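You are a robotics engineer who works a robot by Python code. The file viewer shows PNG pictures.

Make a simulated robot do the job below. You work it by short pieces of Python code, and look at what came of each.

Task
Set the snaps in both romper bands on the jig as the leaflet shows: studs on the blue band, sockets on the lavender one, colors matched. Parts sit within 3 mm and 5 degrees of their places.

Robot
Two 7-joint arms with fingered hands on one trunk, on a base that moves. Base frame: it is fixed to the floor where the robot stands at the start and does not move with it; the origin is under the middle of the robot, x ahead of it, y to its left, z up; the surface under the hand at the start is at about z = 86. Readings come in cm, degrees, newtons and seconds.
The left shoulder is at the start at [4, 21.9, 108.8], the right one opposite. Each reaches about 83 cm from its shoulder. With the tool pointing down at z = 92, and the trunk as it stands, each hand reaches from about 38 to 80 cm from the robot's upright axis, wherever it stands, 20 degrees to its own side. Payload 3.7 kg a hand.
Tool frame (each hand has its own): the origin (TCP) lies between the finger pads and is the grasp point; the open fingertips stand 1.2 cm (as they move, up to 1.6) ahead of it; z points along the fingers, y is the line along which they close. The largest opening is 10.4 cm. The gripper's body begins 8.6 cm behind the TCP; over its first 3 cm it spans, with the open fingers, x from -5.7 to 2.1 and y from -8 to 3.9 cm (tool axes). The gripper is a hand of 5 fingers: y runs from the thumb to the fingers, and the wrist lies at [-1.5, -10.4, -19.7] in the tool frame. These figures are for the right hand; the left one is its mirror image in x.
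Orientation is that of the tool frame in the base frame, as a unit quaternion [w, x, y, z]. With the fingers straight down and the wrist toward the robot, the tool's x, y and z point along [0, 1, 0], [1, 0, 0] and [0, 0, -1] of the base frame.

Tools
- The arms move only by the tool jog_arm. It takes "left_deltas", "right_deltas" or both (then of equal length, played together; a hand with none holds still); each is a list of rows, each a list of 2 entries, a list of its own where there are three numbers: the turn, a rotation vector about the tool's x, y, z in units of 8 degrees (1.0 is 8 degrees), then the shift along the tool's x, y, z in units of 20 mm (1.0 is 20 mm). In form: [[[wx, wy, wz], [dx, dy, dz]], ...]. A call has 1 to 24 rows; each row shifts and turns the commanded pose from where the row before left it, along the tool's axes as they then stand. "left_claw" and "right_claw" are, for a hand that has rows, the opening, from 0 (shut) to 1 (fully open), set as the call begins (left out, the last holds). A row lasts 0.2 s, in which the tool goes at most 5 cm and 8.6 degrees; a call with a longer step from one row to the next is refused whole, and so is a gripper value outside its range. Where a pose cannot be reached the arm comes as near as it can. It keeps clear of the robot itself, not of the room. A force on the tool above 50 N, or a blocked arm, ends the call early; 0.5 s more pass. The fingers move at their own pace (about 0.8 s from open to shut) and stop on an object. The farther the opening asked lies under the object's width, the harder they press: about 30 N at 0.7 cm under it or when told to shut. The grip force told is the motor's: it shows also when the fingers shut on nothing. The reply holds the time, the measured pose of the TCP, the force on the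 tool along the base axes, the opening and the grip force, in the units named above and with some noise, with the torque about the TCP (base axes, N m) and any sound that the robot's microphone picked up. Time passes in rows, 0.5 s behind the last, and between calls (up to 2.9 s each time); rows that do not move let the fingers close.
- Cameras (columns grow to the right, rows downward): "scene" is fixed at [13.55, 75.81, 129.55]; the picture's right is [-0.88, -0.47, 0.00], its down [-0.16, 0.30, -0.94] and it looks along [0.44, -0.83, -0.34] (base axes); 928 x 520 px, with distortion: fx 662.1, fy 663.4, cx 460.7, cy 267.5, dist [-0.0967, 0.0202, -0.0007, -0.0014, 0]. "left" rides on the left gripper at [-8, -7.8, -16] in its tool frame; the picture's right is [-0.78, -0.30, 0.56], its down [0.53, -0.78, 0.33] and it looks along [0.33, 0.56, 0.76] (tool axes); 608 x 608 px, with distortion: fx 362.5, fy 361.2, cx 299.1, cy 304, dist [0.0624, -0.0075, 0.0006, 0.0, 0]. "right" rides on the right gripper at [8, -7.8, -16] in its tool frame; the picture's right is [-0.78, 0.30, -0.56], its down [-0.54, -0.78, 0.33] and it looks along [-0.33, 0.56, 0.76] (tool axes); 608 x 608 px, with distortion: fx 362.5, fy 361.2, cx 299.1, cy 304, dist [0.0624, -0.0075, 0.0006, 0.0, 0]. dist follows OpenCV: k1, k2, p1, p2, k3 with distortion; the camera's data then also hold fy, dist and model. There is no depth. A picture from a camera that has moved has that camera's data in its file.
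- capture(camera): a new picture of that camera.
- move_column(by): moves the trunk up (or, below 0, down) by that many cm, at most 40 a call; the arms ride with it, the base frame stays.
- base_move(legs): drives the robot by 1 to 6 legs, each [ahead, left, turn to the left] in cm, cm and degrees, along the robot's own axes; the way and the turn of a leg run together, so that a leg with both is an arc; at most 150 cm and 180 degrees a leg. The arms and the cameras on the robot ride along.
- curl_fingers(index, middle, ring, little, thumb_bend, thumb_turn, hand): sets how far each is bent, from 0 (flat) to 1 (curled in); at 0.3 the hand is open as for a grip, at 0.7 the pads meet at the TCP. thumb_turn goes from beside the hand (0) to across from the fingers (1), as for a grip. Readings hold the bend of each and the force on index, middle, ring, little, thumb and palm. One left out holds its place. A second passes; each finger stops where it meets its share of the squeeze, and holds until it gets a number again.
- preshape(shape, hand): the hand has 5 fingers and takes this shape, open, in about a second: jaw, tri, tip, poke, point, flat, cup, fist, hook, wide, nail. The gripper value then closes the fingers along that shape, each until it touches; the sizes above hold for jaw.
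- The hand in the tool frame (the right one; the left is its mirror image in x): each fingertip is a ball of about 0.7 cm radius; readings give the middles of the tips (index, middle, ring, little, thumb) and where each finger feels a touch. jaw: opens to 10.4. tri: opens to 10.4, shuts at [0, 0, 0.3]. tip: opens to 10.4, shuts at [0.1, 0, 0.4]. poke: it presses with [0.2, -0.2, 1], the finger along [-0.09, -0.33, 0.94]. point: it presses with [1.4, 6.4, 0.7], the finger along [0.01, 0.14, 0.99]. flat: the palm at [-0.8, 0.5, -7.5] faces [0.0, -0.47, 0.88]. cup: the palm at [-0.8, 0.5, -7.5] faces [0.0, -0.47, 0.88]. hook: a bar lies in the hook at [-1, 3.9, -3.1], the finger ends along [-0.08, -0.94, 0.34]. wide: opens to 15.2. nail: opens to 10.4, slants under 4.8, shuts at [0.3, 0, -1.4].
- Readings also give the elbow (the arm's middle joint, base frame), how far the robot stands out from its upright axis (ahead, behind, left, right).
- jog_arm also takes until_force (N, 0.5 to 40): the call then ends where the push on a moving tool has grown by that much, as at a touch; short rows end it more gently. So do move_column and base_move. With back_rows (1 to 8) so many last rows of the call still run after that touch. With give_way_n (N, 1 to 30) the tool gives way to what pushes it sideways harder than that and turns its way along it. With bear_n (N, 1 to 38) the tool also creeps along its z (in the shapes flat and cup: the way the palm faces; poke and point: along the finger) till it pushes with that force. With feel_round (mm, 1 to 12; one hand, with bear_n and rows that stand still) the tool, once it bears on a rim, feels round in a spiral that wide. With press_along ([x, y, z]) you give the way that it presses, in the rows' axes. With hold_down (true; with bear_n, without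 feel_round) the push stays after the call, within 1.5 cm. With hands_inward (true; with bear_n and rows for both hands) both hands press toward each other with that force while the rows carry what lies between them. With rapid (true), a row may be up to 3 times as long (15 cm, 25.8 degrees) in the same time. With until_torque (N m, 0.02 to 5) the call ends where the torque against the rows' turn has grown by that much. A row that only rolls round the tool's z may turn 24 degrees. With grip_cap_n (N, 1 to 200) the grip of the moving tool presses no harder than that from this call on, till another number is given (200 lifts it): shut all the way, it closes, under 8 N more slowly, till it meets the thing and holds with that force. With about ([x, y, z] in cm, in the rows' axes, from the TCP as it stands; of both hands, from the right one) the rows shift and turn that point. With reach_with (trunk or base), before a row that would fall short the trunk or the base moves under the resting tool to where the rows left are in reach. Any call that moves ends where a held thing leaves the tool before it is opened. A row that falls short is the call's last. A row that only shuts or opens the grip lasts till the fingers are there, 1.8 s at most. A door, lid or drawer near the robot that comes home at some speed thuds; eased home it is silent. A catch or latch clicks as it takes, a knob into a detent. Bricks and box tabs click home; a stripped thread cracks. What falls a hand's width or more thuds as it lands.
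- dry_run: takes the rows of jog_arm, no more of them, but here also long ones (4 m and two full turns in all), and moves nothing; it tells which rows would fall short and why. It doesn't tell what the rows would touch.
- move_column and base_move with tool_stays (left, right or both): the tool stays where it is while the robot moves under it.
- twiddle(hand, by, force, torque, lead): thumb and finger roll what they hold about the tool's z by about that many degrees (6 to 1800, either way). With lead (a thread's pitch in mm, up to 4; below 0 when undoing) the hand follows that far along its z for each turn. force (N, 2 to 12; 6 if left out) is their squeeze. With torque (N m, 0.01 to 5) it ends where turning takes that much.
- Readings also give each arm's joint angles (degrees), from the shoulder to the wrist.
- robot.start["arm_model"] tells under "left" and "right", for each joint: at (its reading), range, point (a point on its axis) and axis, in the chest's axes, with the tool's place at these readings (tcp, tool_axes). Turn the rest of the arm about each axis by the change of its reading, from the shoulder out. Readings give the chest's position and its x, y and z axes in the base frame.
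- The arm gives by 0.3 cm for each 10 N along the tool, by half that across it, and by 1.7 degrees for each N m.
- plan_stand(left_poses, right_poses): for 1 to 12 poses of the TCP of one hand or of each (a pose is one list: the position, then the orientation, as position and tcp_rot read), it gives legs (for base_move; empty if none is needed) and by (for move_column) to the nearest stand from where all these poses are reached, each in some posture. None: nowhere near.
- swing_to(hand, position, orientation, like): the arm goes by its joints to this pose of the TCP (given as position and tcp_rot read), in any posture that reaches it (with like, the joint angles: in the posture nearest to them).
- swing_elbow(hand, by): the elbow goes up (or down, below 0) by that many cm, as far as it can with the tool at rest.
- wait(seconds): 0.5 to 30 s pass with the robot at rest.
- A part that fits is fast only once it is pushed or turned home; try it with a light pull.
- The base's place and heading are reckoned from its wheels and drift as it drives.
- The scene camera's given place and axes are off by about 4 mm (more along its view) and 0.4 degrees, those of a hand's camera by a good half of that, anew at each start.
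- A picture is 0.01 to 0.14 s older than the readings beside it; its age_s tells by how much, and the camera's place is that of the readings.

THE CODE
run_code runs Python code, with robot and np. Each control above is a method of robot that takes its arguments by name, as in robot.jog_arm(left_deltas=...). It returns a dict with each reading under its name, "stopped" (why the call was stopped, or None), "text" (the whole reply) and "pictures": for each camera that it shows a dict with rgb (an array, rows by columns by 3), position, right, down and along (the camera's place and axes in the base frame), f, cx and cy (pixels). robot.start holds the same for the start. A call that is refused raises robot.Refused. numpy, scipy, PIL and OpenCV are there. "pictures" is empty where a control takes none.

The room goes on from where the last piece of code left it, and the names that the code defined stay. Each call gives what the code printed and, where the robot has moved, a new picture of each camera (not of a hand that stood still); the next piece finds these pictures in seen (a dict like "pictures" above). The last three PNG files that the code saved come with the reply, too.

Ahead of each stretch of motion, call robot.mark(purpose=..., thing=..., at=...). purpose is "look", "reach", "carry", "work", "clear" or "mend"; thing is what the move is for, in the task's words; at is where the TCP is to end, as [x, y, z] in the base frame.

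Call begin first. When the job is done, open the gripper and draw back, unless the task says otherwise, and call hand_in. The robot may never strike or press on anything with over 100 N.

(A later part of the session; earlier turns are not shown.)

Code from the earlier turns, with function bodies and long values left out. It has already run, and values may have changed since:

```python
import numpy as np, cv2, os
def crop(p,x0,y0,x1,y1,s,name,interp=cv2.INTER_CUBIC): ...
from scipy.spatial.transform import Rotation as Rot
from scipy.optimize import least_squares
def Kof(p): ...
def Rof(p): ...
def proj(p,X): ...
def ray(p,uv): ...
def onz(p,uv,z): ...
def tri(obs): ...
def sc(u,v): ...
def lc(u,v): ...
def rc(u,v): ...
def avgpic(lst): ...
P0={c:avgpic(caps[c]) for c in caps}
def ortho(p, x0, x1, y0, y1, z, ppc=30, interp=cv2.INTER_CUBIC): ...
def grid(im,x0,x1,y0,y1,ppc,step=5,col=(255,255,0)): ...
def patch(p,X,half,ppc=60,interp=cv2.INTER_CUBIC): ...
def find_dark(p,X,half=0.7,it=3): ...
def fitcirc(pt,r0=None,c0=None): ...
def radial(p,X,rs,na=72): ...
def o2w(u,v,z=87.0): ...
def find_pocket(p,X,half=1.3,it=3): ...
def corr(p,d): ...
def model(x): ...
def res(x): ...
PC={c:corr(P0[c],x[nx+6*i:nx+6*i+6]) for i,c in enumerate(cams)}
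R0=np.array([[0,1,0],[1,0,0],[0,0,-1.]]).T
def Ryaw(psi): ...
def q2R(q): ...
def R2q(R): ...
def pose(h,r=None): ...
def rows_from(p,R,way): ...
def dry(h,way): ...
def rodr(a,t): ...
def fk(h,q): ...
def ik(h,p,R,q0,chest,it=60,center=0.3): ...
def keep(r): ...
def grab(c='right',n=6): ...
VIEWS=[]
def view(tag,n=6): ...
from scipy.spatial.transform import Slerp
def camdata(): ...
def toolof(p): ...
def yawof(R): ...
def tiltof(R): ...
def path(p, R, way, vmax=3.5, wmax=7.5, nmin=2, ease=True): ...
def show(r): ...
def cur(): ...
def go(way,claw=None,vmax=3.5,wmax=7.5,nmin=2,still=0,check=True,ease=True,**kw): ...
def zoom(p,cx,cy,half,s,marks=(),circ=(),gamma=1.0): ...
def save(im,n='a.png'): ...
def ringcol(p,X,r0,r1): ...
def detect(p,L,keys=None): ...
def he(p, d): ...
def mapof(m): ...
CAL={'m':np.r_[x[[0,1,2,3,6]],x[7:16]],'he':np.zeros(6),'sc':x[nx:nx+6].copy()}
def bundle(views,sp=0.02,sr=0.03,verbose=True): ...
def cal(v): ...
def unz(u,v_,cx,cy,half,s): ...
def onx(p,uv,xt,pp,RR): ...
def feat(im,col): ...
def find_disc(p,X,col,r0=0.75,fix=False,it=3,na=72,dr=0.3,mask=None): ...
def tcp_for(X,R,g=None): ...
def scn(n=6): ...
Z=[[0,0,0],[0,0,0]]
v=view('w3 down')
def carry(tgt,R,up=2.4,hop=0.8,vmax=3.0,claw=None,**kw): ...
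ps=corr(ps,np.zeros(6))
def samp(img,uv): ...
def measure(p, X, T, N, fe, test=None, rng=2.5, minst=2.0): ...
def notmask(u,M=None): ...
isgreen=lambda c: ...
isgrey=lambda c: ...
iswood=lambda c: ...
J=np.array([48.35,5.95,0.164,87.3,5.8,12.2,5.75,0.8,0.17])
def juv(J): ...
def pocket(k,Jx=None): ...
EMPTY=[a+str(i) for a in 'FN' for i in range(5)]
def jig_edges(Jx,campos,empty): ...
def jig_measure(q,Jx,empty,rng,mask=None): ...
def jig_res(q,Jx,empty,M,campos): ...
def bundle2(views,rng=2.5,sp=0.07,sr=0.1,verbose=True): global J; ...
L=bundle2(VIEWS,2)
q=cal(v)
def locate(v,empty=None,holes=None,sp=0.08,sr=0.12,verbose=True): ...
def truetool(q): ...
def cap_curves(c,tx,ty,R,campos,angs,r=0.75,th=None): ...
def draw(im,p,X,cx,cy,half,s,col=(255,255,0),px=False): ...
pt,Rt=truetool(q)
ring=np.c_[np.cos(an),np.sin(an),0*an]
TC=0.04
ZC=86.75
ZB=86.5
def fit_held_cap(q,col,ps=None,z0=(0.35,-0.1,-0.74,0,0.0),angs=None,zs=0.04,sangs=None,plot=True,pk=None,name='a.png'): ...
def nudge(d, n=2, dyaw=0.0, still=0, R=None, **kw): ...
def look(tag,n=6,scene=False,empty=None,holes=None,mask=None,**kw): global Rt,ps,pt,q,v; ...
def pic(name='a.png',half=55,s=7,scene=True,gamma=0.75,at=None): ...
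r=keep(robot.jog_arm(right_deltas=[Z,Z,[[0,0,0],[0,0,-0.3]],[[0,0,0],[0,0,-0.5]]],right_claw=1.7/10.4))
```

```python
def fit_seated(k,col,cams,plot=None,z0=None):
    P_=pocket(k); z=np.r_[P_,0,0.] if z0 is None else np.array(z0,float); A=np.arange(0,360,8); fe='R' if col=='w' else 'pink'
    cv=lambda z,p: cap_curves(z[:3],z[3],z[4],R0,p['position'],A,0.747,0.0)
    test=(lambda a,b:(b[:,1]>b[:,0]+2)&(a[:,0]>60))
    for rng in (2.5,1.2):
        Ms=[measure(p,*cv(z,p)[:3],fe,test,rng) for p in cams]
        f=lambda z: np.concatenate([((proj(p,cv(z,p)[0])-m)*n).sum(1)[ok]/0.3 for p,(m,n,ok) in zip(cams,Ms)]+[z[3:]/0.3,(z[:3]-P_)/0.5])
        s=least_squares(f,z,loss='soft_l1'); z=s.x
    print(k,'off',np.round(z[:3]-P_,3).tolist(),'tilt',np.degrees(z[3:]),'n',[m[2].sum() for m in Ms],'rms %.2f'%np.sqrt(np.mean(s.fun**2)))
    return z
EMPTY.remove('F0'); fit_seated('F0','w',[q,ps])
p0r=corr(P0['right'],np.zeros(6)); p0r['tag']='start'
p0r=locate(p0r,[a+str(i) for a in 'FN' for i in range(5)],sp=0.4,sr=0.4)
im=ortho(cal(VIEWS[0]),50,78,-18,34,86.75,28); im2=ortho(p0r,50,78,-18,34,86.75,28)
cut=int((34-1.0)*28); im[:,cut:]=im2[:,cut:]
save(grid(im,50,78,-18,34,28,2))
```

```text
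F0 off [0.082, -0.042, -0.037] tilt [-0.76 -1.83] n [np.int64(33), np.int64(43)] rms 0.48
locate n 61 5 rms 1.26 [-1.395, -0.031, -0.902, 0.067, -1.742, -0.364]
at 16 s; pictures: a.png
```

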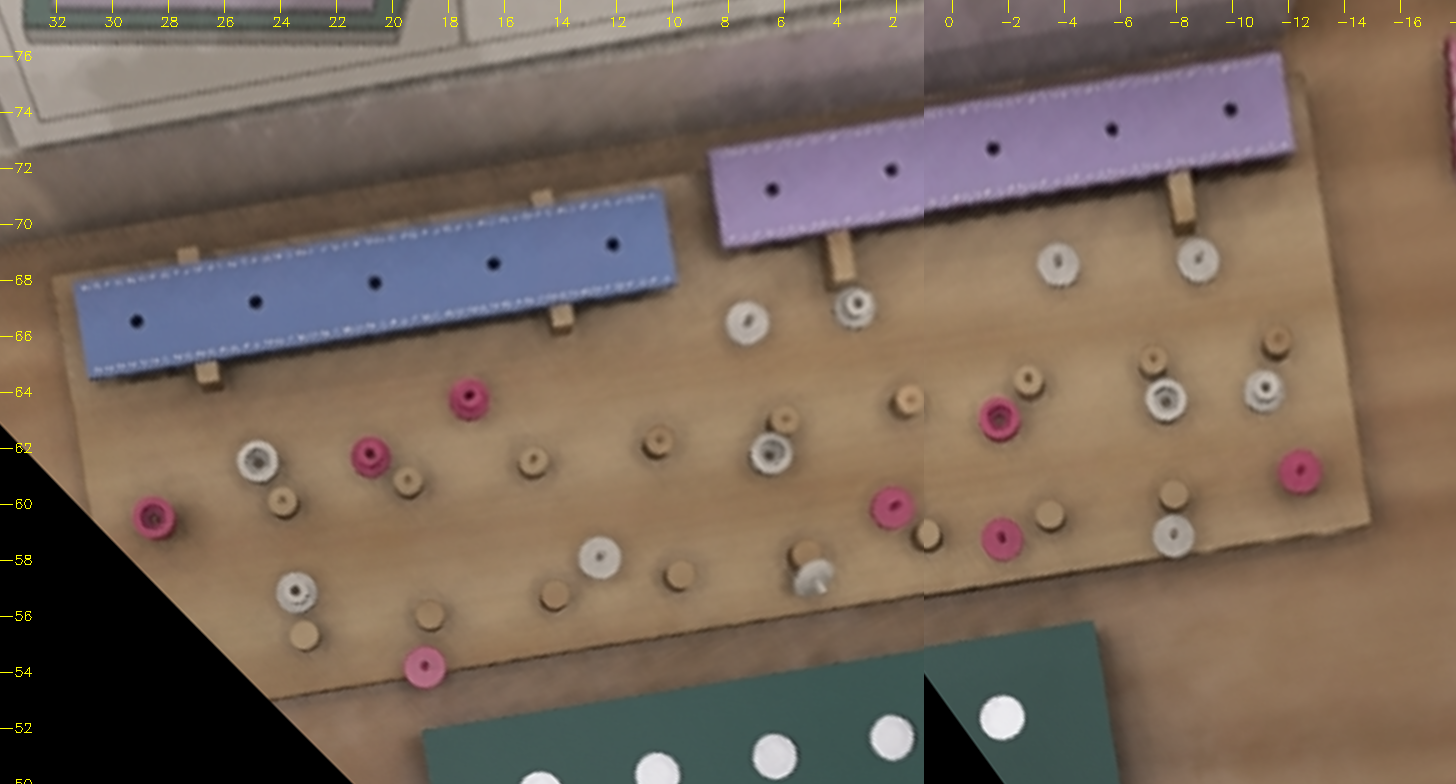

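```python
U,V=juv(J)
POST={}
for i in range(10):
    POST['n%d'%i]=np.array([55.22,23.06,0])+(i-1)*4.48*U; POST['f%d'%i]=POST['n%d'%i]+4.82*V
PARTS={'w0':(66.5,7.33),'w1':(68.6,-3.75),'w2':(68.75,-8.75),'w4':(58.95,-7.9),'w5':(57.3,4.95),'p0':(59.88,2.15),'p1':(58.8,-1.75),'p2':(54.18,18.84),'p3':tuple(POST['n9'][:2]),
 'sw0':(56.86,23.4),'sw1':(67.05,3.45),'sw2':(64.05,-11.15),'sp0':(61.65,20.8),'sp1':(63.72,17.25),
 'kw0':(61.5,24.8),'kw1':(61.8,6.5),'kw2':(63.7,-7.65),'kp0':(63.05,-1.7),'kp1':tuple(POST['f0'][:2])}
PARTS={k:np.array(a,float) for k,a in PARTS.items()}
BANDS={'b':L['b2'].copy(),'l':L['l2'].copy()}
BLOCKS=[np.array([66.45,26.9,0]),np.array([68.5,14.35,0]),np.array([70.15,4.45,0]),np.array([72.2,-7.9,0])]
def sd_cyl(P,c,r,z0,z1):
    a=np.hypot(P[:,0]-c[0],P[:,1]-c[1])-r; b=np.maximum(z0-P[:,2],P[:,2]-z1); return np.hypot(np.maximum(a,0),np.maximum(b,0))+np.minimum(np.maximum(a,b),0)
def sd_box(P,c,hu,hv,z0,z1):
    d=P-np.r_[c[:2],0]; a=np.c_[np.abs(d@U)-hu,np.abs(d@V)-hv,np.maximum(z0-P[:,2],P[:,2]-z1)]; return np.linalg.norm(np.maximum(a,0),axis=1)+np.minimum(a.max(1),0)
def obstacles(P,skip=()):
    D={}
    for k,c in POST.items():
        D[k]=sd_cyl(P,c,0.53,80,ZB+0.8)
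        if k[0]=='f': D[k]=np.minimum(D[k],sd_cyl(P,c,0.13,80,ZB+1.1))
    for k,c in PARTS.items():
        if k in skip: continue
        z=ZB+(0.8 if k in('p3','kp1') else 0)
        if k=='w5': D[k]=sd_cyl(P,c,0.75,z,z+1.25)
        elif k[0] in 'wp': D[k]=np.minimum(sd_cyl(P,c,0.75,z,z+.25),sd_cyl(P,c,0.14,z,z+1.0))
        elif k[0]=='s': D[k]=np.minimum(sd_cyl(P,c,0.7,z,z+.2),sd_cyl(P,c,0.42,z,z+.6))
        else: D[k]=sd_cyl(P,c,0.75,z,z+.5)
    for k,c in BANDS.items():
        if k not in skip: D['band'+k]=sd_box(P,c,10.4,1.65,c[2]-.15,c[2])
    for i,c in enumerate(BLOCKS): D['block%d'%i]=sd_box(P,c,0.4,2.45,80,87.75)
    D['jig']=sd_box(P,J[:3],J[5],J[6],80,J[3])
    D['ledge']=sd_box(P,np.array([74.1,0.5,0])+5*V,60,5,80,90.5)
    return D
def hand_balls(o,shape='nail'):
    out=[]
    def cap_(a,b,ra,rb,n=6):
        for t in np.linspace(0,1,n): out.append(np.r_[np.array(a)*(1-t)+np.array(b)*t,ra*(1-t)+rb*t])
    h=0.7+o/2   # (x, y, height over the nails)
    cap_((0,-h,.78),(0,-h-2.2,1.15),.75,.8); cap_((0,-h-2.2,1.15),(0,-h-2.3,4.2),.8,.9); cap_((0,-h-2.3,4.2),(0,-4,7.5),1.1,1.6)
    cap_((0,h,.7),(0,h+1.6,1.4),.66,.7); cap_((0,h+1.6,1.4),(0.1,h+3.2,3.1),.7,.75); cap_((0.1,h+3.2,3.1),(.3,3.8,7),.75,.9)
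    cap_((-1.3,0.3,2.5),(-1.4,2.8,3.0),.7,.75); cap_((-2.9,0.3,3.3),(-3.2,2.8,3.6),.7,.75)
    return np.array(out)
def clearance(X,psi,o=1.6,zp=None,skip=()):
    B=hand_balls(o); R=Ryaw(psi); P=np.r_[X[:2],ZB if zp is None else zp]+np.outer(B[:,0],R[:,0])+np.outer(B[:,1],R[:,1])+np.outer(B[:,2],[0,0,1])
    D={k:(d-B[:,3]).min() for k,d in obstacles(P,skip).items()}; k=min(D,key=D.get); return D[k],k
def lanes(k,skip=(),o=1.6,zp=None,lo=-110,hi=50):
    res=[(psi,)+clearance(PARTS[k],psi,o,zp,tuple(skip)+(k,)) for psi in range(lo,hi+1,3)]
    best=[r for i,r in enumerate(res) if r[1]>=max(a[1] for a in res[max(0,i-2):i+3]) and r[1]>-0.3]
    print(k,skip,[(a,round(float(b),2),c) for a,b,c in best])
for k in PARTS: lanes(k)
print()
lanes('w0',['b']); lanes('w2',['w1']); lanes('w4',['p3']); lanes('p0',['w5']); lanes('p1',['p0','w4']); lanes('sw1',['b','w0','w1']); lanes('sw2',['w2','p3'])
```

```text
w0 () [(-86, 0.21, 'sw1'), (-47, -0.23, 'block2'), (43, -0.02, 'bandb')]
w1 () [(-89, 0.65, 'block3'), (-65, 0.36, 'block3')]
w2 () [(-95, 0.3, 'block3'), (-65, 0.84, 'block3')]
w4 () [(-110, -0.06, 'n7'), (-77, 0.34, 'n7'), (-62, 0.22, 'p3'), (49, -0.02, 'n8')]
w5 () [(-95, -0.06, 'n4'), (-77, 0.25, 'n5'), (-62, 0.25, 'n6'), (-44, 0.02, 'p0')]
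p0 () [(-83, 0.11, 'n6'), (-20, 0.05, 'f6'), (1, -0.06, 'f6')]
p1 () [(-32, -0.1, 'n7'), (49, -0.05, 'jig')]
p2 () [(-77, 0.68, 'n1')]
p3 () [(-104, 0.22, 'n9'), (-50, 0.22, 'n9'), (-32, 0.22, 'n9'), (-23, 0.22, 'n9'), (-11, 0.22, 'n9'), (49, 0.22, 'n9')]
sw0 () [(-86, 0.84, 'n0'), (-44, 0.21, 'n1'), (49, -0.25, 'n1')]
sw1 () [(-95, -0.06, 'block2'), (-59, 0.37, 'w0')]
sw2 () [(-89, -0.28, 'kw2'), (-86, -0.28, 'kw2'), (-59, 0.05, 'f9'), (49, 0.06, 'p3')]
sp0 () [(-80, -0.2, 'kw0'), (-29, 0.53, 'bandb')]
sp1 () [(-92, 0.95, 'sp0'), (-53, -0.22, 'sp0')]
kw0 () [(-95, 0.29, 'sp0'), (-83, 0.25, 'kp1'), (-32, 0.19, 'kp1')]
kw1 () [(-110, -0.12, 'f4'), (-74, 0.06, 'f5'), (49, 0.31, 'f5')]
kw2 () [(-101, 0.06, 'f7'), (-92, 0.06, 'f7'), (-68, 0.29, 'f9'), (-50, 0.47, 'f9')]
kp0 () [(-80, -0.17, 'f6'), (-5, -0.27, 'f7'), (10, -0.1, 'n7'), (49, 0.24, 'n7')]
kp1 () [(-104, 0.22, 'f0'), (-95, 0.22, 'f0'), (-86, 0.22, 'f0'), (-83, 0.22, 'f0'), (-71, 0.22, 'f0'), (-50, 0.22, 'f0'), (-29, 0.22, 'f0'), (-20, 0.22, 'f0'), (-11, 0.22, 'f0'), (34, 0.22, 'f0'), (49, 0.22, 'f0')]

w0 ['b'] [(-110, 0.96, 'sw1'), (-47, -0.23, 'block2'), (49, 0.31, 'bandl')]
w2 ['w1'] [(-68, 0.87, 'block3')]
w4 ['p3'] [(-110, -0.06, 'n7'), (-74, 0.49, 'n8'), (49, -0.02, 'n8')]
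p0 ['w5'] [(-83, 0.11, 'n6'), (-32, 0.48, 'n5'), (1, -0.06, 'f6')]
p1 ['p0', 'w4'] [(-32, -0.1, 'n7'), (49, -0.05, 'jig')]
sw1 ['b', 'w0', 'w1'] [(-62, 0.61, 'block2')]
sw2 ['w2', 'p3'] [(-89, -0.28, 'kw2'), (-86, -0.28, 'kw2'), (-59, 0.05, 'f9'), (49, 0.3, 'n9')]
at 16 s; pictures: none, as the robot has not moved
```

```python
NZ=0.46  # the nails stand this far above the TCP (calibrated frame)
GRIP=np.array([0.33,-0.08,-NZ])
def transit(tgt,R,zsafe=88.8,claw=None,pre=(),vmax=3.5,**kw):
    p,Rc=cur(); way=[]; rows0=list(pre)
    for r_ in rows0: p=p+Rc@(2*np.array(r_[1]))
    zt=max(zsafe,min(p[2],tgt[2]+3),tgt[2]); dxy=np.r_[(tgt-p)[:2],0]; n=np.linalg.norm(dxy); e=dxy/max(n,1e-6); k=min(1.2,n/3)
    sl=Slerp([0,1],Rot.from_matrix([Rc,R]))
    if p[2]<zt-0.3: a=p+e*k*0.5; a[2]=zt; way.append((a,sl(0.03).as_matrix()))
    if tgt[2]<zt-0.3: b=tgt-e*k*0.5; b[2]=zt; way.append((b,sl(0.98).as_matrix()))
    way.append((tgt,R))
    rows=rows0+rows_from(p,Rc,path(p,Rc,way,vmax,8.0))
    t=robot.dry_run(right_deltas=rows)['text']
    if 'every row is in reach' not in t: raise RuntimeError(t)
    if claw is not None: kw['right_claw']=claw
    r=keep(robot.jog_arm(right_deltas=rows,**kw)); show(r); return r
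def fit_free(q,k,z=None,r=0.747,th=0.04,fe=None,test=None,plot=True,rngs=(6,2.5,1.2),name='a.png'):
    col='p' if 'p' in k[:2] else 'w'; z=(ZC+(0.8 if k=='p3' else 0)) if z is None else z
    fe=fe or ('B' if col=='w' else 'pink'); c=np.r_[PARTS[k][:2],z]; A=np.arange(0,360,6)
    test=test or ((lambda a,b:iswood(b)&(a[:,2]>0.8*a[:,0])&(a[:,0]>60)) if col=='w' else (lambda a,b:(a[:,0]>1.5*a[:,1])&(b[:,0]<1.6*b[:,1])&(b[:,0]>b[:,2]+8)))
    for rng in rngs:
        m,n,ok=measure(q,*cap_curves(c,0,0,R0,q['position'],A,r,th)[:3],fe,test,rng)
        f=lambda xy: ((proj(q,cap_curves(np.r_[xy,z],0,0,R0,q['position'],A,r,th)[0])-m)*n).sum(1)[ok]/0.3
        s=least_squares(f,c[:2],loss='soft_l1'); c[:2]=s.x
    print(k,np.round(c,3).tolist(),'moved',np.round(c[:2]-PARTS[k],2),'n',ok.sum(),'rms %.2f'%np.sqrt(np.mean(s.fun**2)))
    if plot:
        u=proj(q,c)[0]; a=zoom(q,u[0],u[1],70,6,gamma=0.75); draw(a,q,cap_curves(c,0,0,R0,q['position'],np.arange(0,360,15),r,th)[0],u[0],u[1],70,6); save(a,name)
    return c
def reach(k,psi,thing,h=1.3,claw=1.7,pre=(),zs=None):
    R=Ryaw(psi); zs=(ZB+(0.8 if k in('p3','kp1') else 0)) if zs is None else zs
    tgt=np.r_[PARTS[k],zs+h]-R@GRIP
    robot.mark(purpose='reach',thing=thing,at=[float(a) for a in tgt-[0,0,h]])
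    return transit(tgt,R,claw=claw/10.4,pre=pre)
r=reach('p2',-77,'pink snap cap')
look('p2 above'); c=fit_free(q,'p2'); print('in tool',Rt.T@(c-pt))
```

```text
t 19.7 pos [53.68, 18.45, 87.37] F [-0.2, 0.1, 0.3] M [0.01, 0.03, 0.01] open 1.7 grip 0.1 ff [0.0, 0.0, 0.0, 0.1, 0.0, 0.0] tips [0.37, 1.62, -1.31] [0.36, -1.57, -1.52] q [98.2, 2.4, -106.5, 69.5, -95.1, 109.8, -31.1] stopped None
    right joints allow a turn about the tool's z of : [70.0, -130.0]
locate n 100 5 rms 0.64 [0.136, -0.146, -0.054, -0.002, 0.056, -0.033]
tool [53.954, 18.446, 87.279] yaw -77.01 tilt [0.19 0.29]
p2 [54.19, 18.862, 86.75] moved [0.01 0.02] n 28 rms 0.62
in tool [ 0.32 -0.35  0.53]
at 20 s; pictures: scene, right, a.png
```

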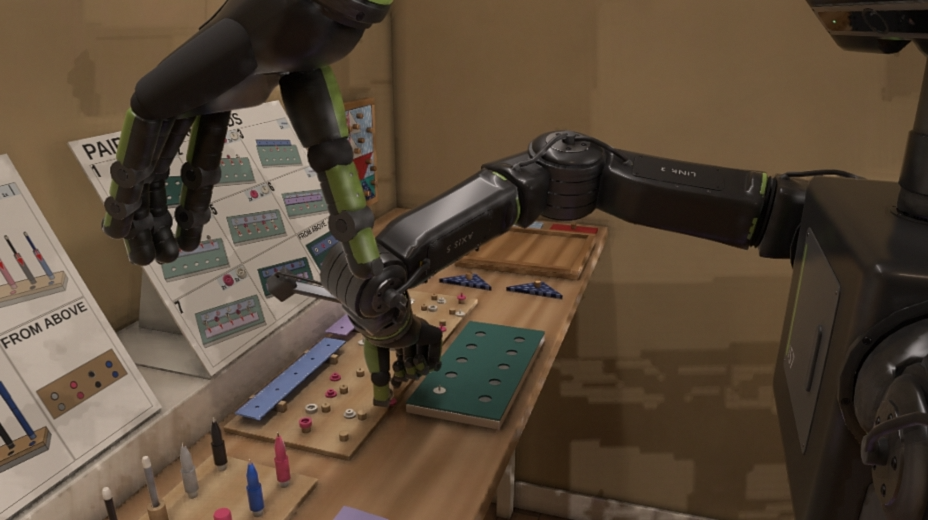

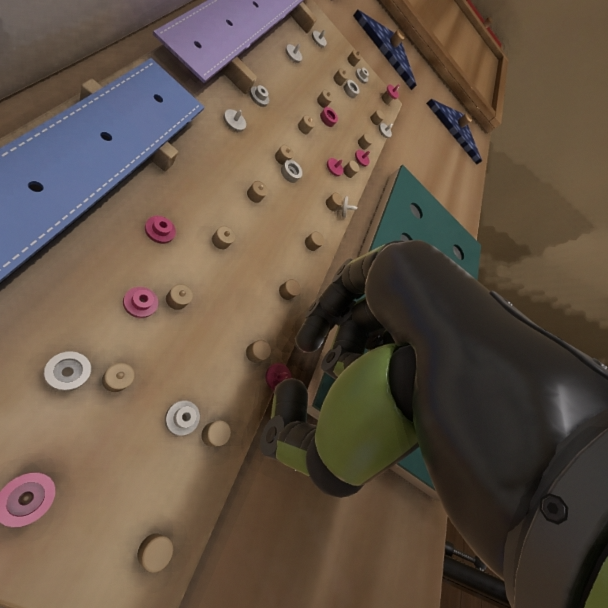

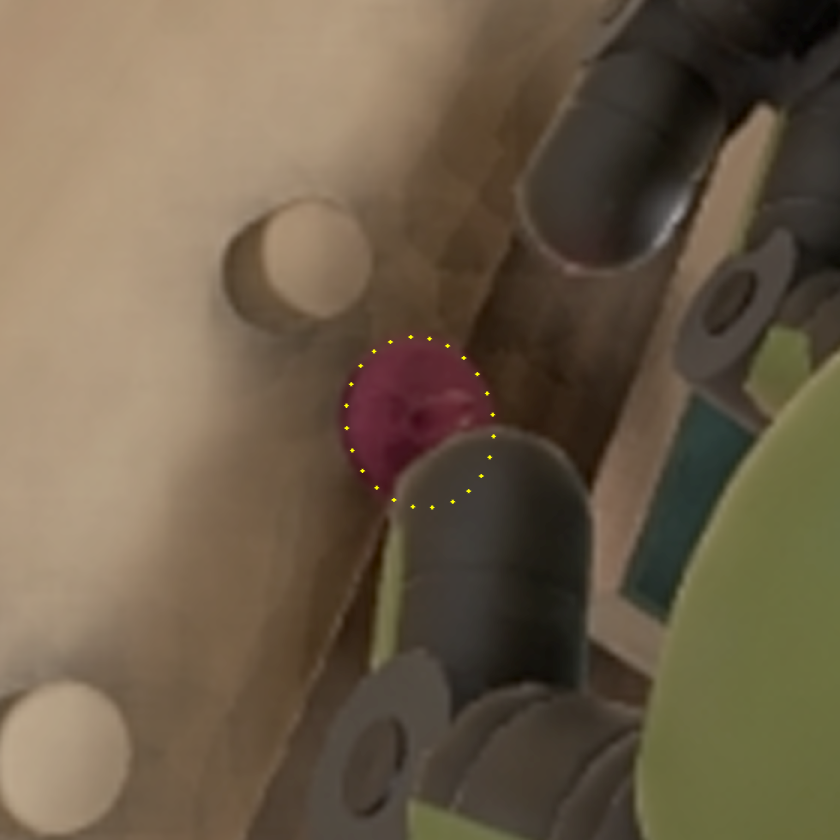

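```python
def descend(c,zs,g=None,extra=0.04,uf=2.5):
    g=GRIP if g is None else g
    d=np.r_[c[:2],zs]-Rt@g-pt; d[2]-=extra; print('move',np.round(d,2))
    steps=[np.r_[d[:2]*0.8,d[2]*0.35],np.r_[d[:2]*0.2,d[2]*0.4],np.r_[0,0,d[2]*0.25]]
    r=keep(robot.jog_arm(right_deltas=[[[0,0,0],[float(a) for a in Rt.T@s_/2]] for s_ in steps],until_force=uf)); show(r); return r
def shut(n=4,cap=5,bear=3):
    r=keep(robot.jog_arm(right_deltas=[Z]*n,bear_n=bear,right_claw=0,grip_cap_n=cap)); show(r); return r
r=descend(c,ZB)
look('p2 down'); c=fit_free(q,'p2'); print('in tool',Rt.T@(c-pt))
```

```text
move [-0.07  0.27 -1.28]
t 20.6 pos [53.75, 18.73, 86.06] F [0.1, -0.1, 0.4] M [-0.04, -0.01, 0.04] open 1.74 grip 0.0 ff [0.7, 0.0, 0.0, 0.0, 0.0, 0.0] tips [0.37, 1.62, -1.31] [0.36, -1.57, -1.52] q [99.3, 1.0, -110.5, 68.8, -92.2, 106.7, -30.5] stopped None
    right_touch : [[0.65, 1.38, -0.77], None, None, None, None]
    right joints allow a turn about the tool's z of : [70.0, -130.0]
locate n 108 4 rms 0.68 [0.152, -0.052, -0.082, -0.005, -0.028, -0.042]
tool [53.96, 18.698, 86.04] yaw -77.1 tilt [0.22 0.21]
p2 [54.228, 18.731, 86.75] moved [ 0.05 -0.11] n 27 rms 3.17
in tool [ 0.27  0.03 -0.71]
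at 21 s; pictures: scene, right, a.png
```

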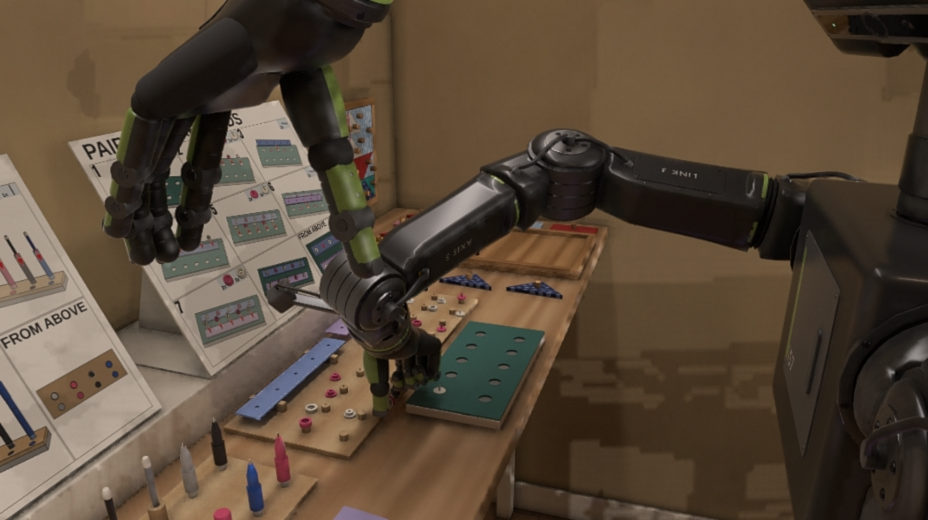

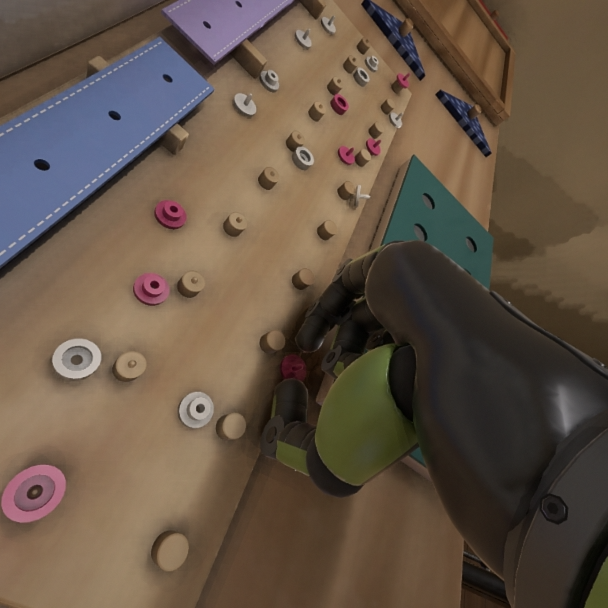

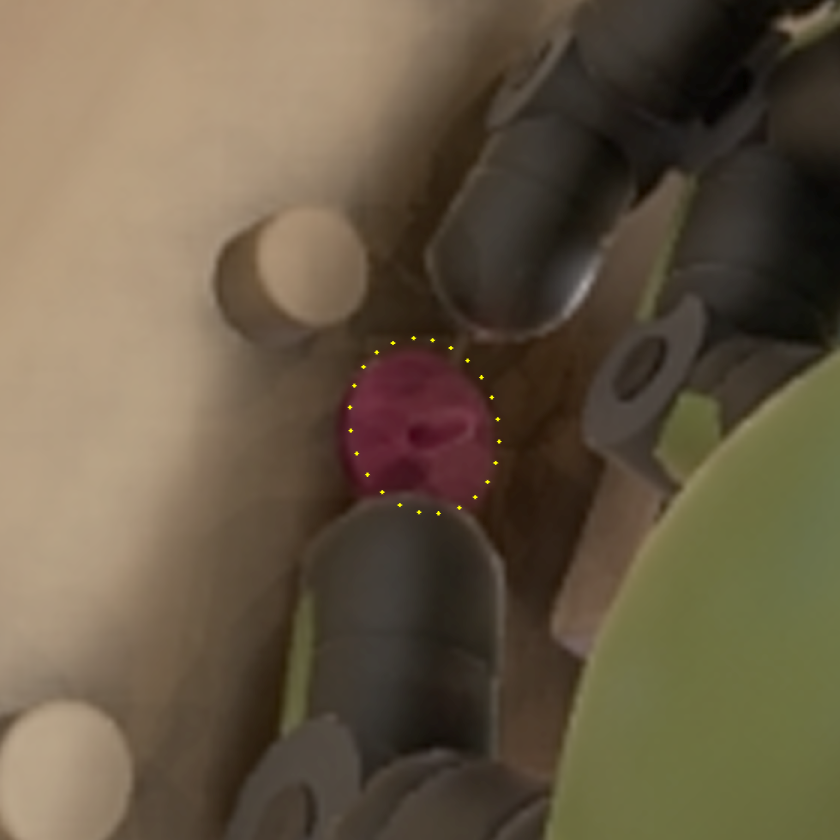

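```python
CAPG=np.array([0.35,-0.12,-0.72])
def held(r,lo=0.5,hi=1.25): return lo<r['right_opening']<hi and r['right_finger forces'][0]>2 and r['right_finger forces'][4]>2
def to_pocket(k,psi,thing,h=0.6):
    R=Ryaw(psi); tgt=pocket(k)+[0,0,0.25+h]-R@CAPG
    robot.mark(purpose='carry',thing=thing,at=[float(a) for a in tgt-[0,0,h]])
    return carry(tgt,R,up=2.6,hop=1.0)
r=shut()
if held(r):
    r=to_pocket('F1',-45,'pink snap cap')
    look('F1 above',empty=[k for k in EMPTY if k!='F1']); c,z=fit_held_cap(q,'p',None,pk='F1',z0=(0.35,-0.12,-0.72,0,0)); print(pocket('F1')-c)
```

```text
t 22.1 pos [53.77, 18.72, 86.04] F [-0.7, -0.1, 3.2] M [0.04, -0.02, 0.0] open 1.07 grip 4.6 ff [4.3, 0.0, 0.0, 0.0, 4.7, 0.0] tips [0.33, 1.22, -1.41] [0.35, -1.3, -1.57] q [99.3, 1.0, -110.5, 68.7, -92.3, 106.6, -30.7] stopped None
    right_mean force : [-0.17, 0.3, 2.04]
    right_touch : [[0.23, 0.68, -0.92], None, None, None, [0.34, -0.83, -0.92]]
    right joints allow a turn about the tool's z of : [70.0, -130.0]
t 24.2 pos [49.88, 10.37, 87.28] F [1.0, -0.6, -0.5] M [-0.01, 0.01, -0.01] open 0.86 grip 5.2 ff [3.8, 0.0, 0.0, 0.1, 3.8, 0.1] tips [0.43, 1.07, -1.34] [0.29, -1.26, -1.53] q [110.4, 22.7, -116.7, 108.2, -103.2, 93.8, -43.1] stopped None
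    right_touch : [[0.32, 0.57, -0.8], None, None, None, [0.34, -0.84, -0.87]]
    right joints allow a turn about the tool's z of : [250.0, -100.0]
locate n 57 7 rms 0.45 [0.118, -0.02, -0.008, 0.008, 0.098, -0.038]
tool [50.119, 10.335, 87.165] yaw -45.25 tilt [-0.13 -0.06]
cap in tool [0.443, -0.159, -0.718] tilt [-1.13 -3.03] rms 0.67 36 base [50.323, 10.76, 87.883]
[-0.04 -0.18 -0.54]
at 24 s; pictures: scene, right, a.png
```

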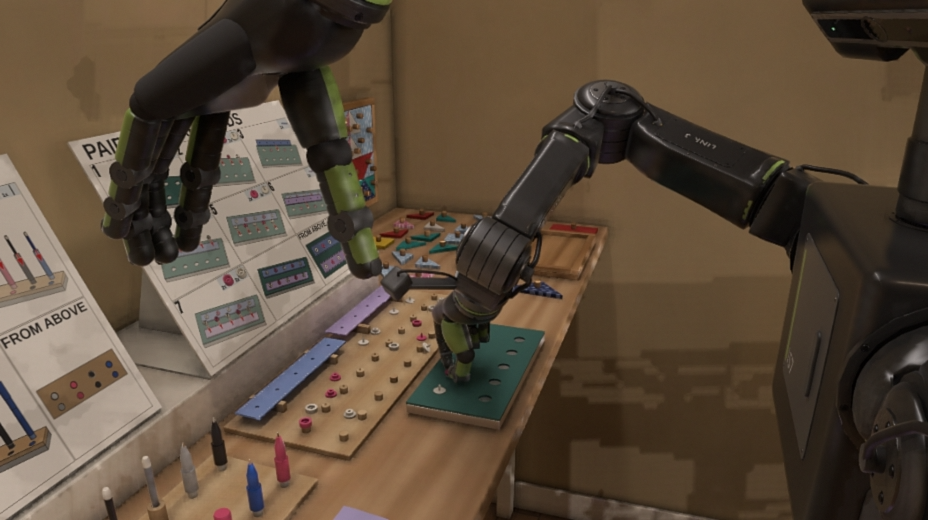

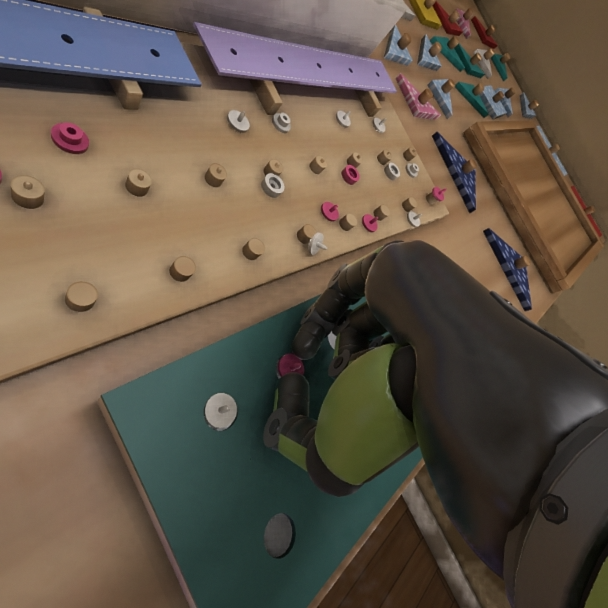

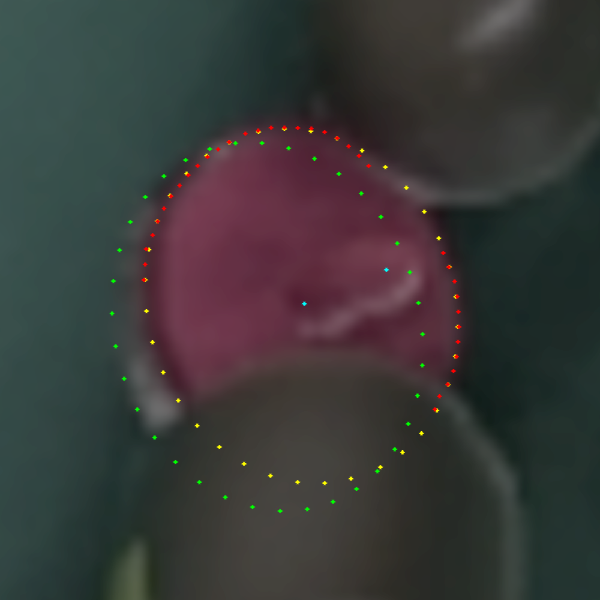

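```python
def held_cap(col,pk=None,plot=True,z0=None):
    global TC
    TC=0.12 if col=='p' else 0.04
    c,z=fit_held_cap(q,col,None,pk=pk,z0=z0 or (0.37,-0.13,-0.72+(TC-0.04)/2,0,0),plot=plot); c[2]+=(TC-0.04)/2; TC=0.04
    return c
c=held_cap('p',plot=False); d=pocket('F1')+[0,0,0.27]-c; print(d)
r=nudge(d,until_force=2)
look('F1 low',empty=[k for k in EMPTY if k!='F1']); c=held_cap('p','F1'); print(pocket('F1')+[0,0,0.27]-c)
```

```text
cap in tool [0.42, -0.143, -0.674] tilt [ 0.83 -0.6 ] rms 0.72 36 base [50.319, 10.732, 87.839]
[-0.03 -0.15 -0.27]
t 25.1 pos [49.95, 10.03, 87.17] F [-0.9, 0.7, 0.3] M [0.01, 0.01, 0.0] open 0.85 grip 5.2 ff [4.1, 0.0, 0.0, 0.0, 4.5, 0.0] tips [0.43, 1.07, -1.34] [0.29, -1.26, -1.53] q [110.2, 23.0, -116.8, 108.3, -103.4, 93.7, -43.1] stopped None
    right_touch : [[0.34, 0.66, -0.69], None, None, None, [0.39, -0.78, -0.86]]
    right joints allow a turn about the tool's z of : [250.0, -100.0]
locate n 59 7 rms 0.52 [0.103, 0.057, -0.087, 0.057, -0.014, -0.118]
tool [50.116, 10.151, 87.016] yaw -45.35 tilt [-0.12 -0.07]
cap in tool [0.43, -0.15, -0.675] tilt [ 4.07 -2.43] rms 0.48 36 base [50.318, 10.561, 87.69]
[-0.03  0.02 -0.12]
at 25 s; pictures: scene, a.png
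```

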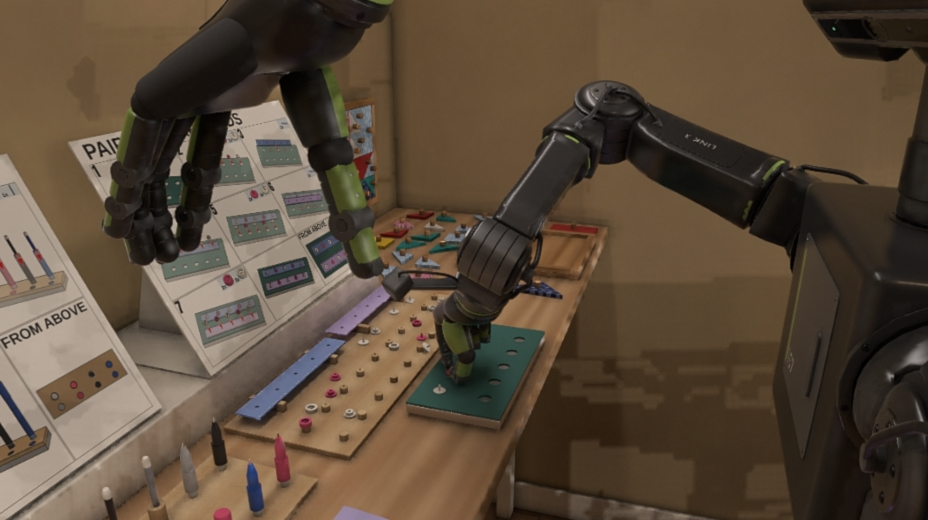

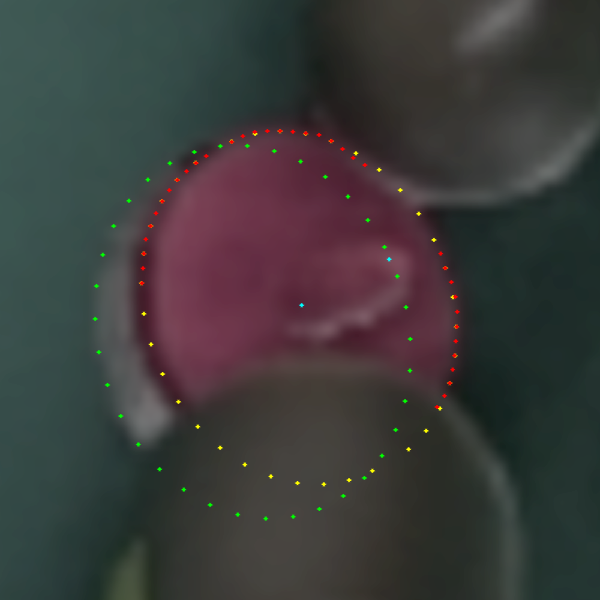

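```python
UP=lambda d:[[0,0,0],[0,0,-d/2]]
def release(thing,claw=1.7,up=(0.6,1.0),wait=2):
    p,_=cur(); robot.mark(purpose='clear',thing=thing,at=[float(a) for a in p+[0,0,sum(up)]])
    r=keep(robot.jog_arm(right_deltas=[Z]*wait+[UP(a) for a in up],right_claw=claw/10.4)); show(r); return r
r=nudge([-0.03,0.02,-0.13],n=1,until_force=2)
r=release('pink snap cap'); EMPTY.remove('F1'); del PARTS['p2']
look('F1 done',scene=True); fit_seated('F1','p',[q,ps]); fit_seated('F0','w',[q,ps]); pic('b.png',at=pocket('F1'),half=35,s=9)
r=reach('w1',-87,'white snap cap')
look('w1 above'); c=fit_free(q,'w1'); print('in tool',Rt.T@(c-pt))
```

```text
t 25.4 pos [49.96, 10.03, 87.16] F [-0.6, 0.2, 1.2] M [-0.01, 0.02, 0.04] open 0.85 grip 5.2 ff [4.5, 0.0, 0.0, 0.0, 4.8, 0.0] tips [0.43, 1.07, -1.34] [0.3, -1.46, -1.53] q [110.2, 22.9, -116.8, 108.3, -103.4, 93.7, -43.1] stopped None
    right_touch : [[0.23, 0.65, -0.79], None, None, None, [0.26, -0.85, -0.76]]
    right joints allow a turn about the tool's z of : [250.0, -100.0]
t 27.5 pos [49.97, 10.29, 88.65] F [0.1, -0.6, 0.3] M [0.01, 0.01, 0.03] open 1.76 grip 0.1 ff [0.1, 0.0, 0.1, 0.0, 0.0, 0.1] tips [0.31, 1.63, -1.37] [0.31, -1.69, -1.45] q [111.7, 23.3, -115.7, 108.4, -101.9, 94.7, -44.2] stopped None
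    right joints allow a turn about the tool's z of : [250.0, -100.0]
locate n 67 7 rms 0.41 [0.114, -0.051, -0.005, 0.008, 0.021, -0.069]
tool [50.149, 10.149, 88.472] yaw -45.37 tilt [-0.17 -0.08]
F1 off [0.041, -0.029, 0.01] tilt [-0.11 -3.07] n [np.int64(37), np.int64(30)] rms 0.57
F0 off [0.06, -0.031, 0.004] tilt [-0.29 -0.21] n [np.int64(42), np.int64(44)] rms 0.62
t 30.0 pos [68.29, -3.88, 87.5] F [0.1, -0.2, 0.0] M [0.01, -0.01, -0.01] open 1.81 grip 0.0 ff [0.1, 0.0, 0.1, 0.0, 0.0, 0.1] tips [0.31, 1.63, -1.37] [0.38, -1.75, -1.49] q [98.4, 15.5, -119.7, 41.2, -96.4, 96.1, -62.1] stopped None
    right joints allow a turn about the tool's z of : [10.0, -110.0]
locate n 0 4 rms 0.54 [0.014, -0.139, 0.003, -0.071, -0.009, -0.068]
tool [68.384, -3.875, 87.347] yaw -86.68 tilt [-0.09 -0.02]
numpy/_core/fromnumeric.py:3860: RuntimeWarning: Mean of empty slice.
  return _methods._mean(a, axis=axis, dtype=dtype,
numpy/_core/_methods.py:144: RuntimeWarning: invalid value encountered in scalar divide
  ret = ret.dtype.type(ret / rcount)
w1 [68.6, -3.75, 86.75] moved [0. 0.] n 0 rms nan
in tool [ 0.22 -0.11  0.6 ]
at 30 s; pictures: scene, right, b.png, a.png
```

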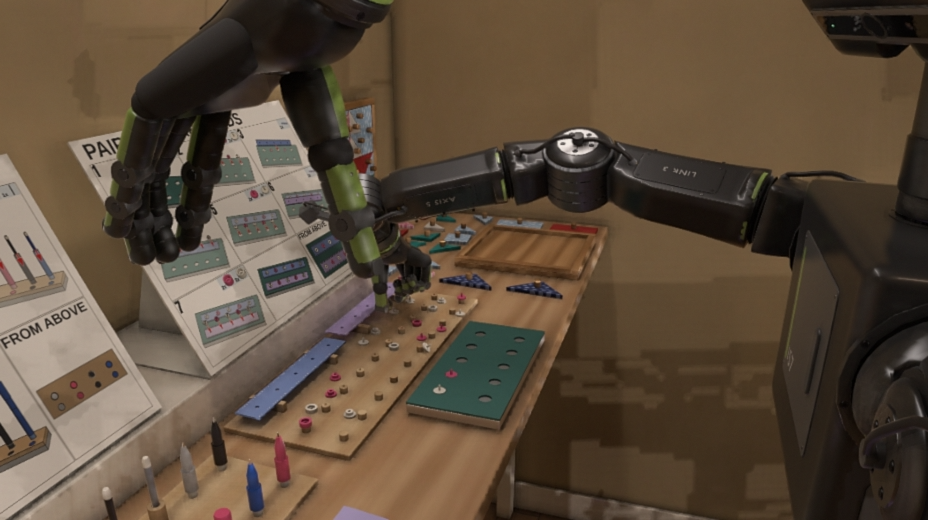

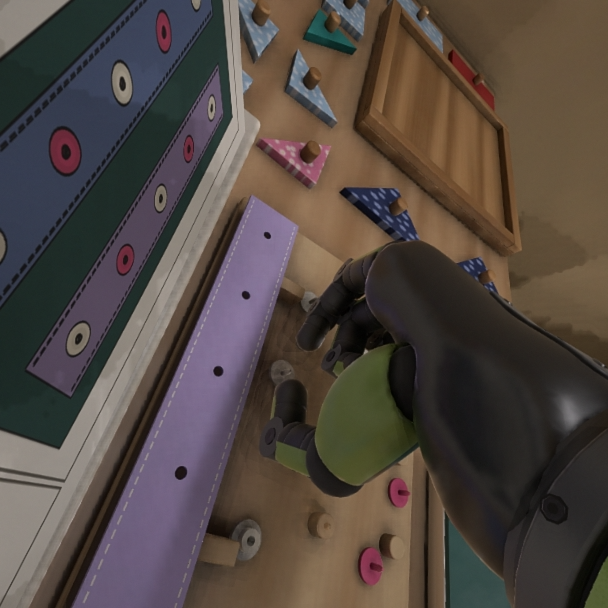

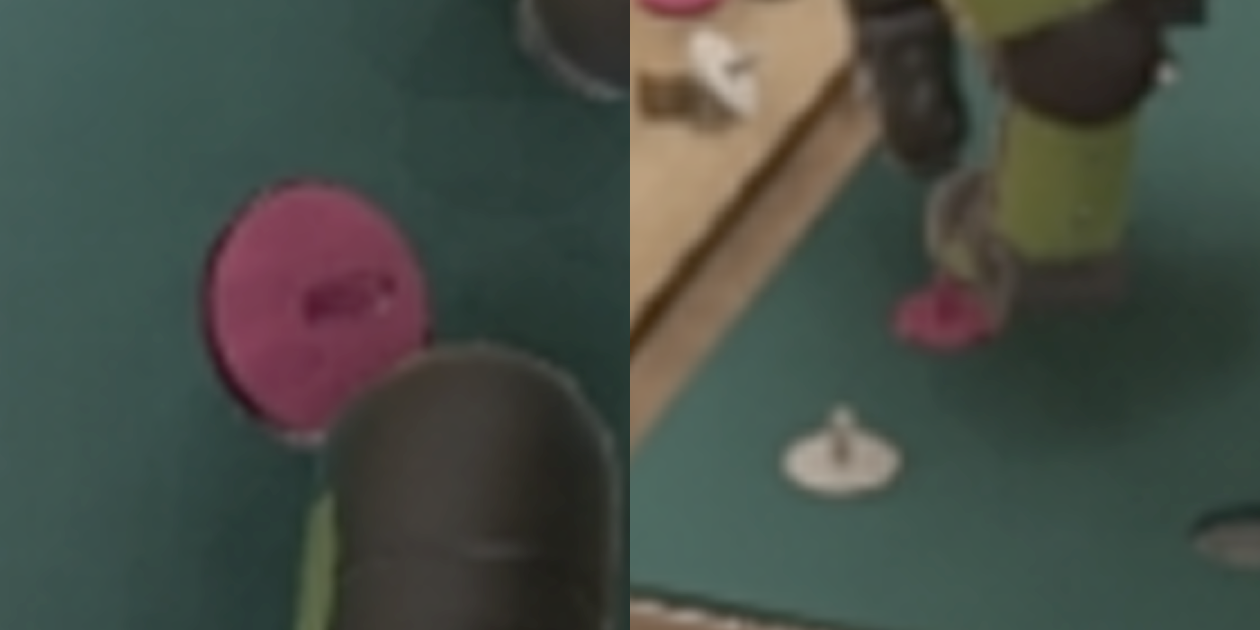

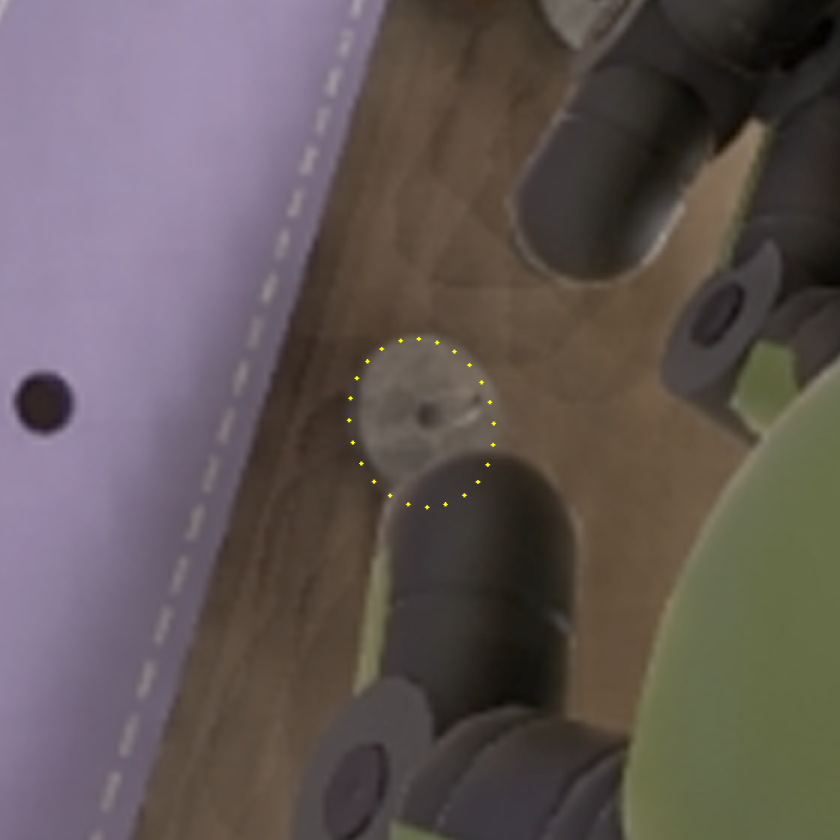

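```python
p0s=corr(P0['scene'],CAL['sc'])
A_=tri([(p0s,(212,376)),(PC['left'],(326,256))])[0]; B_=tri([(p0s,(68,142)),(PC['left'],(160,91))])[0]; C_=tri([(p0s,(279,101)),(PC['right'],(358,6))])[0]
nrm=np.cross(B_-A_,C_-A_); nrm/=np.linalg.norm(nrm); nrm*=np.sign(nrm[2]); LEAF=(A_,nrm); print(A_,B_,C_,nrm,'camera from leaflet',(q['position']-A_)@nrm)
def fit_free(q,k,z=None,r=0.747,th=None,fe=None,plot=True,rngs=(5,2.5,1.2),name='a.png'):
    col='p' if 'p' in k[:2] else 'w'; z=(ZC+(0.8 if k=='p3' else 0)) if z is None else z
    th=(0.04 if col=='w' else 0.12) if th is None else th
    fe=fe or ('B' if col=='w' else 'pink'); c=np.r_[PARTS[k][:2],z-th/2]; A=np.arange(0,360,6)
    wood=lambda b:(b[:,0]>1.18*b[:,2])&(b[:,0]<1.55*b[:,1])&(b[:,0]>b[:,1])
    test=(lambda a,b:wood(b)&(a[:,2]/a[:,0]>b[:,2]/b[:,0]+0.07)) if col=='w' else (lambda a,b:(a[:,0]>1.5*a[:,1])&wood(b))
    for rng in rngs:
        m,n,ok=measure(q,*cap_curves(c,0,0,R0,q['position'],A,r,th)[:3],fe,test,rng,1.5)
        if ok.sum()<8: print('too few',ok.sum()); break
        f=lambda xy: ((proj(q,cap_curves(np.r_[xy,c[2]],0,0,R0,q['position'],A,r,th)[0])-m)*n).sum(1)[ok]/0.3
        s=least_squares(f,c[:2],loss='cauchy' if rng<3 else 'soft_l1'); c[:2]=s.x; rms=np.sqrt(np.mean(s.fun**2))
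    print(k,np.round(c,3).tolist(),'moved',np.round(c[:2]-PARTS[k],2),'n',ok.sum(),'rms %.2f'%rms,'in tool',Rt.T@(c-pt))
    if plot:
        u=proj(q,c)[0]; a=zoom(q,u[0],u[1],60,6,gamma=0.75); draw(a,q,cap_curves(c,0,0,R0,q['position'],np.arange(0,360,15),r,th)[0],u[0],u[1],60,6); save(a,name)
    return c
c=fit_free(q,'w1')
```

```text
[69.67 31.64 92.34] [ 84.18  34.44 118.16] [ 91.64  -6.85 118.16] [-0.85 -0.15  0.5 ] camera from leaflet 4.270918670638637
w1 [68.538, -3.837, 86.73] moved [-0.06 -0.09] n 44 rms 1.25 in tool [ 0.16 -0.03  0.62]
at 30 s; pictures: a.png
```

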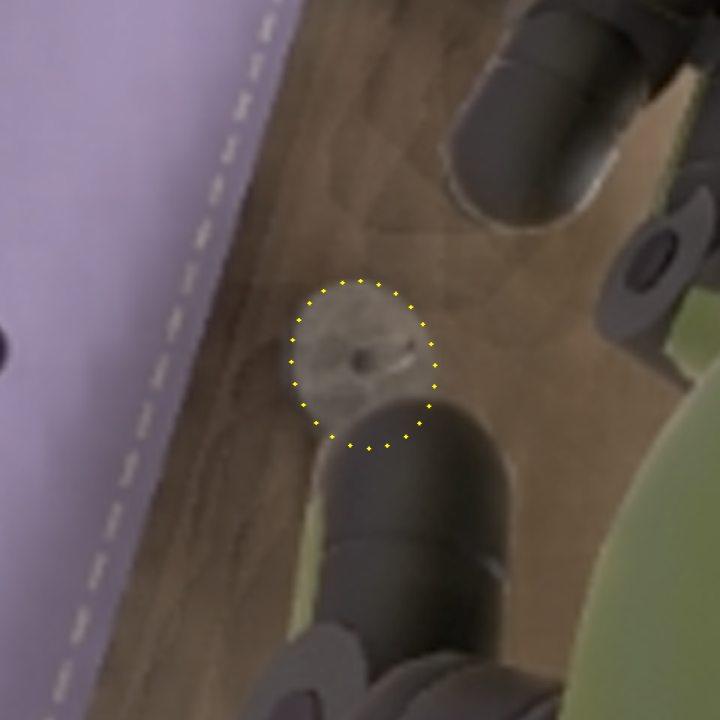

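```python
r=descend(c,ZB)
r=shut()
if held(r):
    r=to_pocket('F2',-45,'white snap cap',h=0.7)
    look('F2 above',empty=[k for k in EMPTY if k!='F2']); c=held_cap('w','F2'); print(pocket('F2')+[0,0,0.27]-c)
else: look('miss'); pic()
```

```text
move [-0.17 -0.06 -1.35]
t 31.1 pos [68.02, -4.01, 86.11] F [0.6, 0.4, 2.3] M [-0.03, 0.01, 0.04] open 1.86 grip 0.1 ff [1.5, 0.0, 0.0, 0.0, 0.0, 0.1] tips [0.31, 1.63, -1.37] [0.38, -1.75, -1.49] q [97.4, 16.1, -119.8, 42.5, -96.8, 95.1, -60.7] stopped None
    right_touch : [[0.65, 1.43, -0.64], None, None, None, None]
    right joints allow a turn about the tool's z of : [10.0, -110.0]
t 32.8 pos [67.99, -3.97, 86.09] F [-0.5, -0.1, 4.0] M [-0.01, 0.01, 0.0] open 1.07 grip 4.8 ff [4.2, 0.0, 0.0, 0.0, 3.5, 0.0] tips [0.2, 1.12, -1.39] [0.28, -1.31, -1.57] q [97.4, 16.1, -119.8, 42.4, -96.8, 95.1, -60.7] stopped None
    right_mean force : [0.21, -0.46, 2.04]
    right_touch : [[0.46, 0.68, -0.88], None, None, None, [0.57, -0.79, -0.81]]
    right joints allow a turn about the tool's z of : [10.0, -110.0]
t 35.5 pos [50.68, 6.13, 87.37] F [0.5, 0.2, 0.1] M [-0.03, 0.0, 0.0] open 0.98 grip 3.3 ff [2.1, 0.0, 0.1, 0.1, 2.0, 0.1] tips [0.2, 1.12, -1.39] [0.23, -1.32, -1.49] q [111.0, 29.9, -118.1, 111.6, -106.5, 92.9, -46.2] stopped None
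    right_touch : [[0.48, 0.7, -0.81], None, None, None, [0.56, -0.72, -0.83]]
    right joints allow a turn about the tool's z of : [250.0, -100.0]
locate n 55 6 rms 0.51 [0.051, -0.024, -0.047, -0.02, -0.026, -0.025]
tool [50.81, 6.212, 87.316] yaw -45.31 tilt [-0.05 -0.17]
cap in tool [0.542, -0.085, -0.716] tilt [2.63 2.09] rms 0.58 34 base [51.137, 6.655, 88.031]
[-0.18 -0.22 -0.42]
at 35 s; pictures: scene, right, a.png
```

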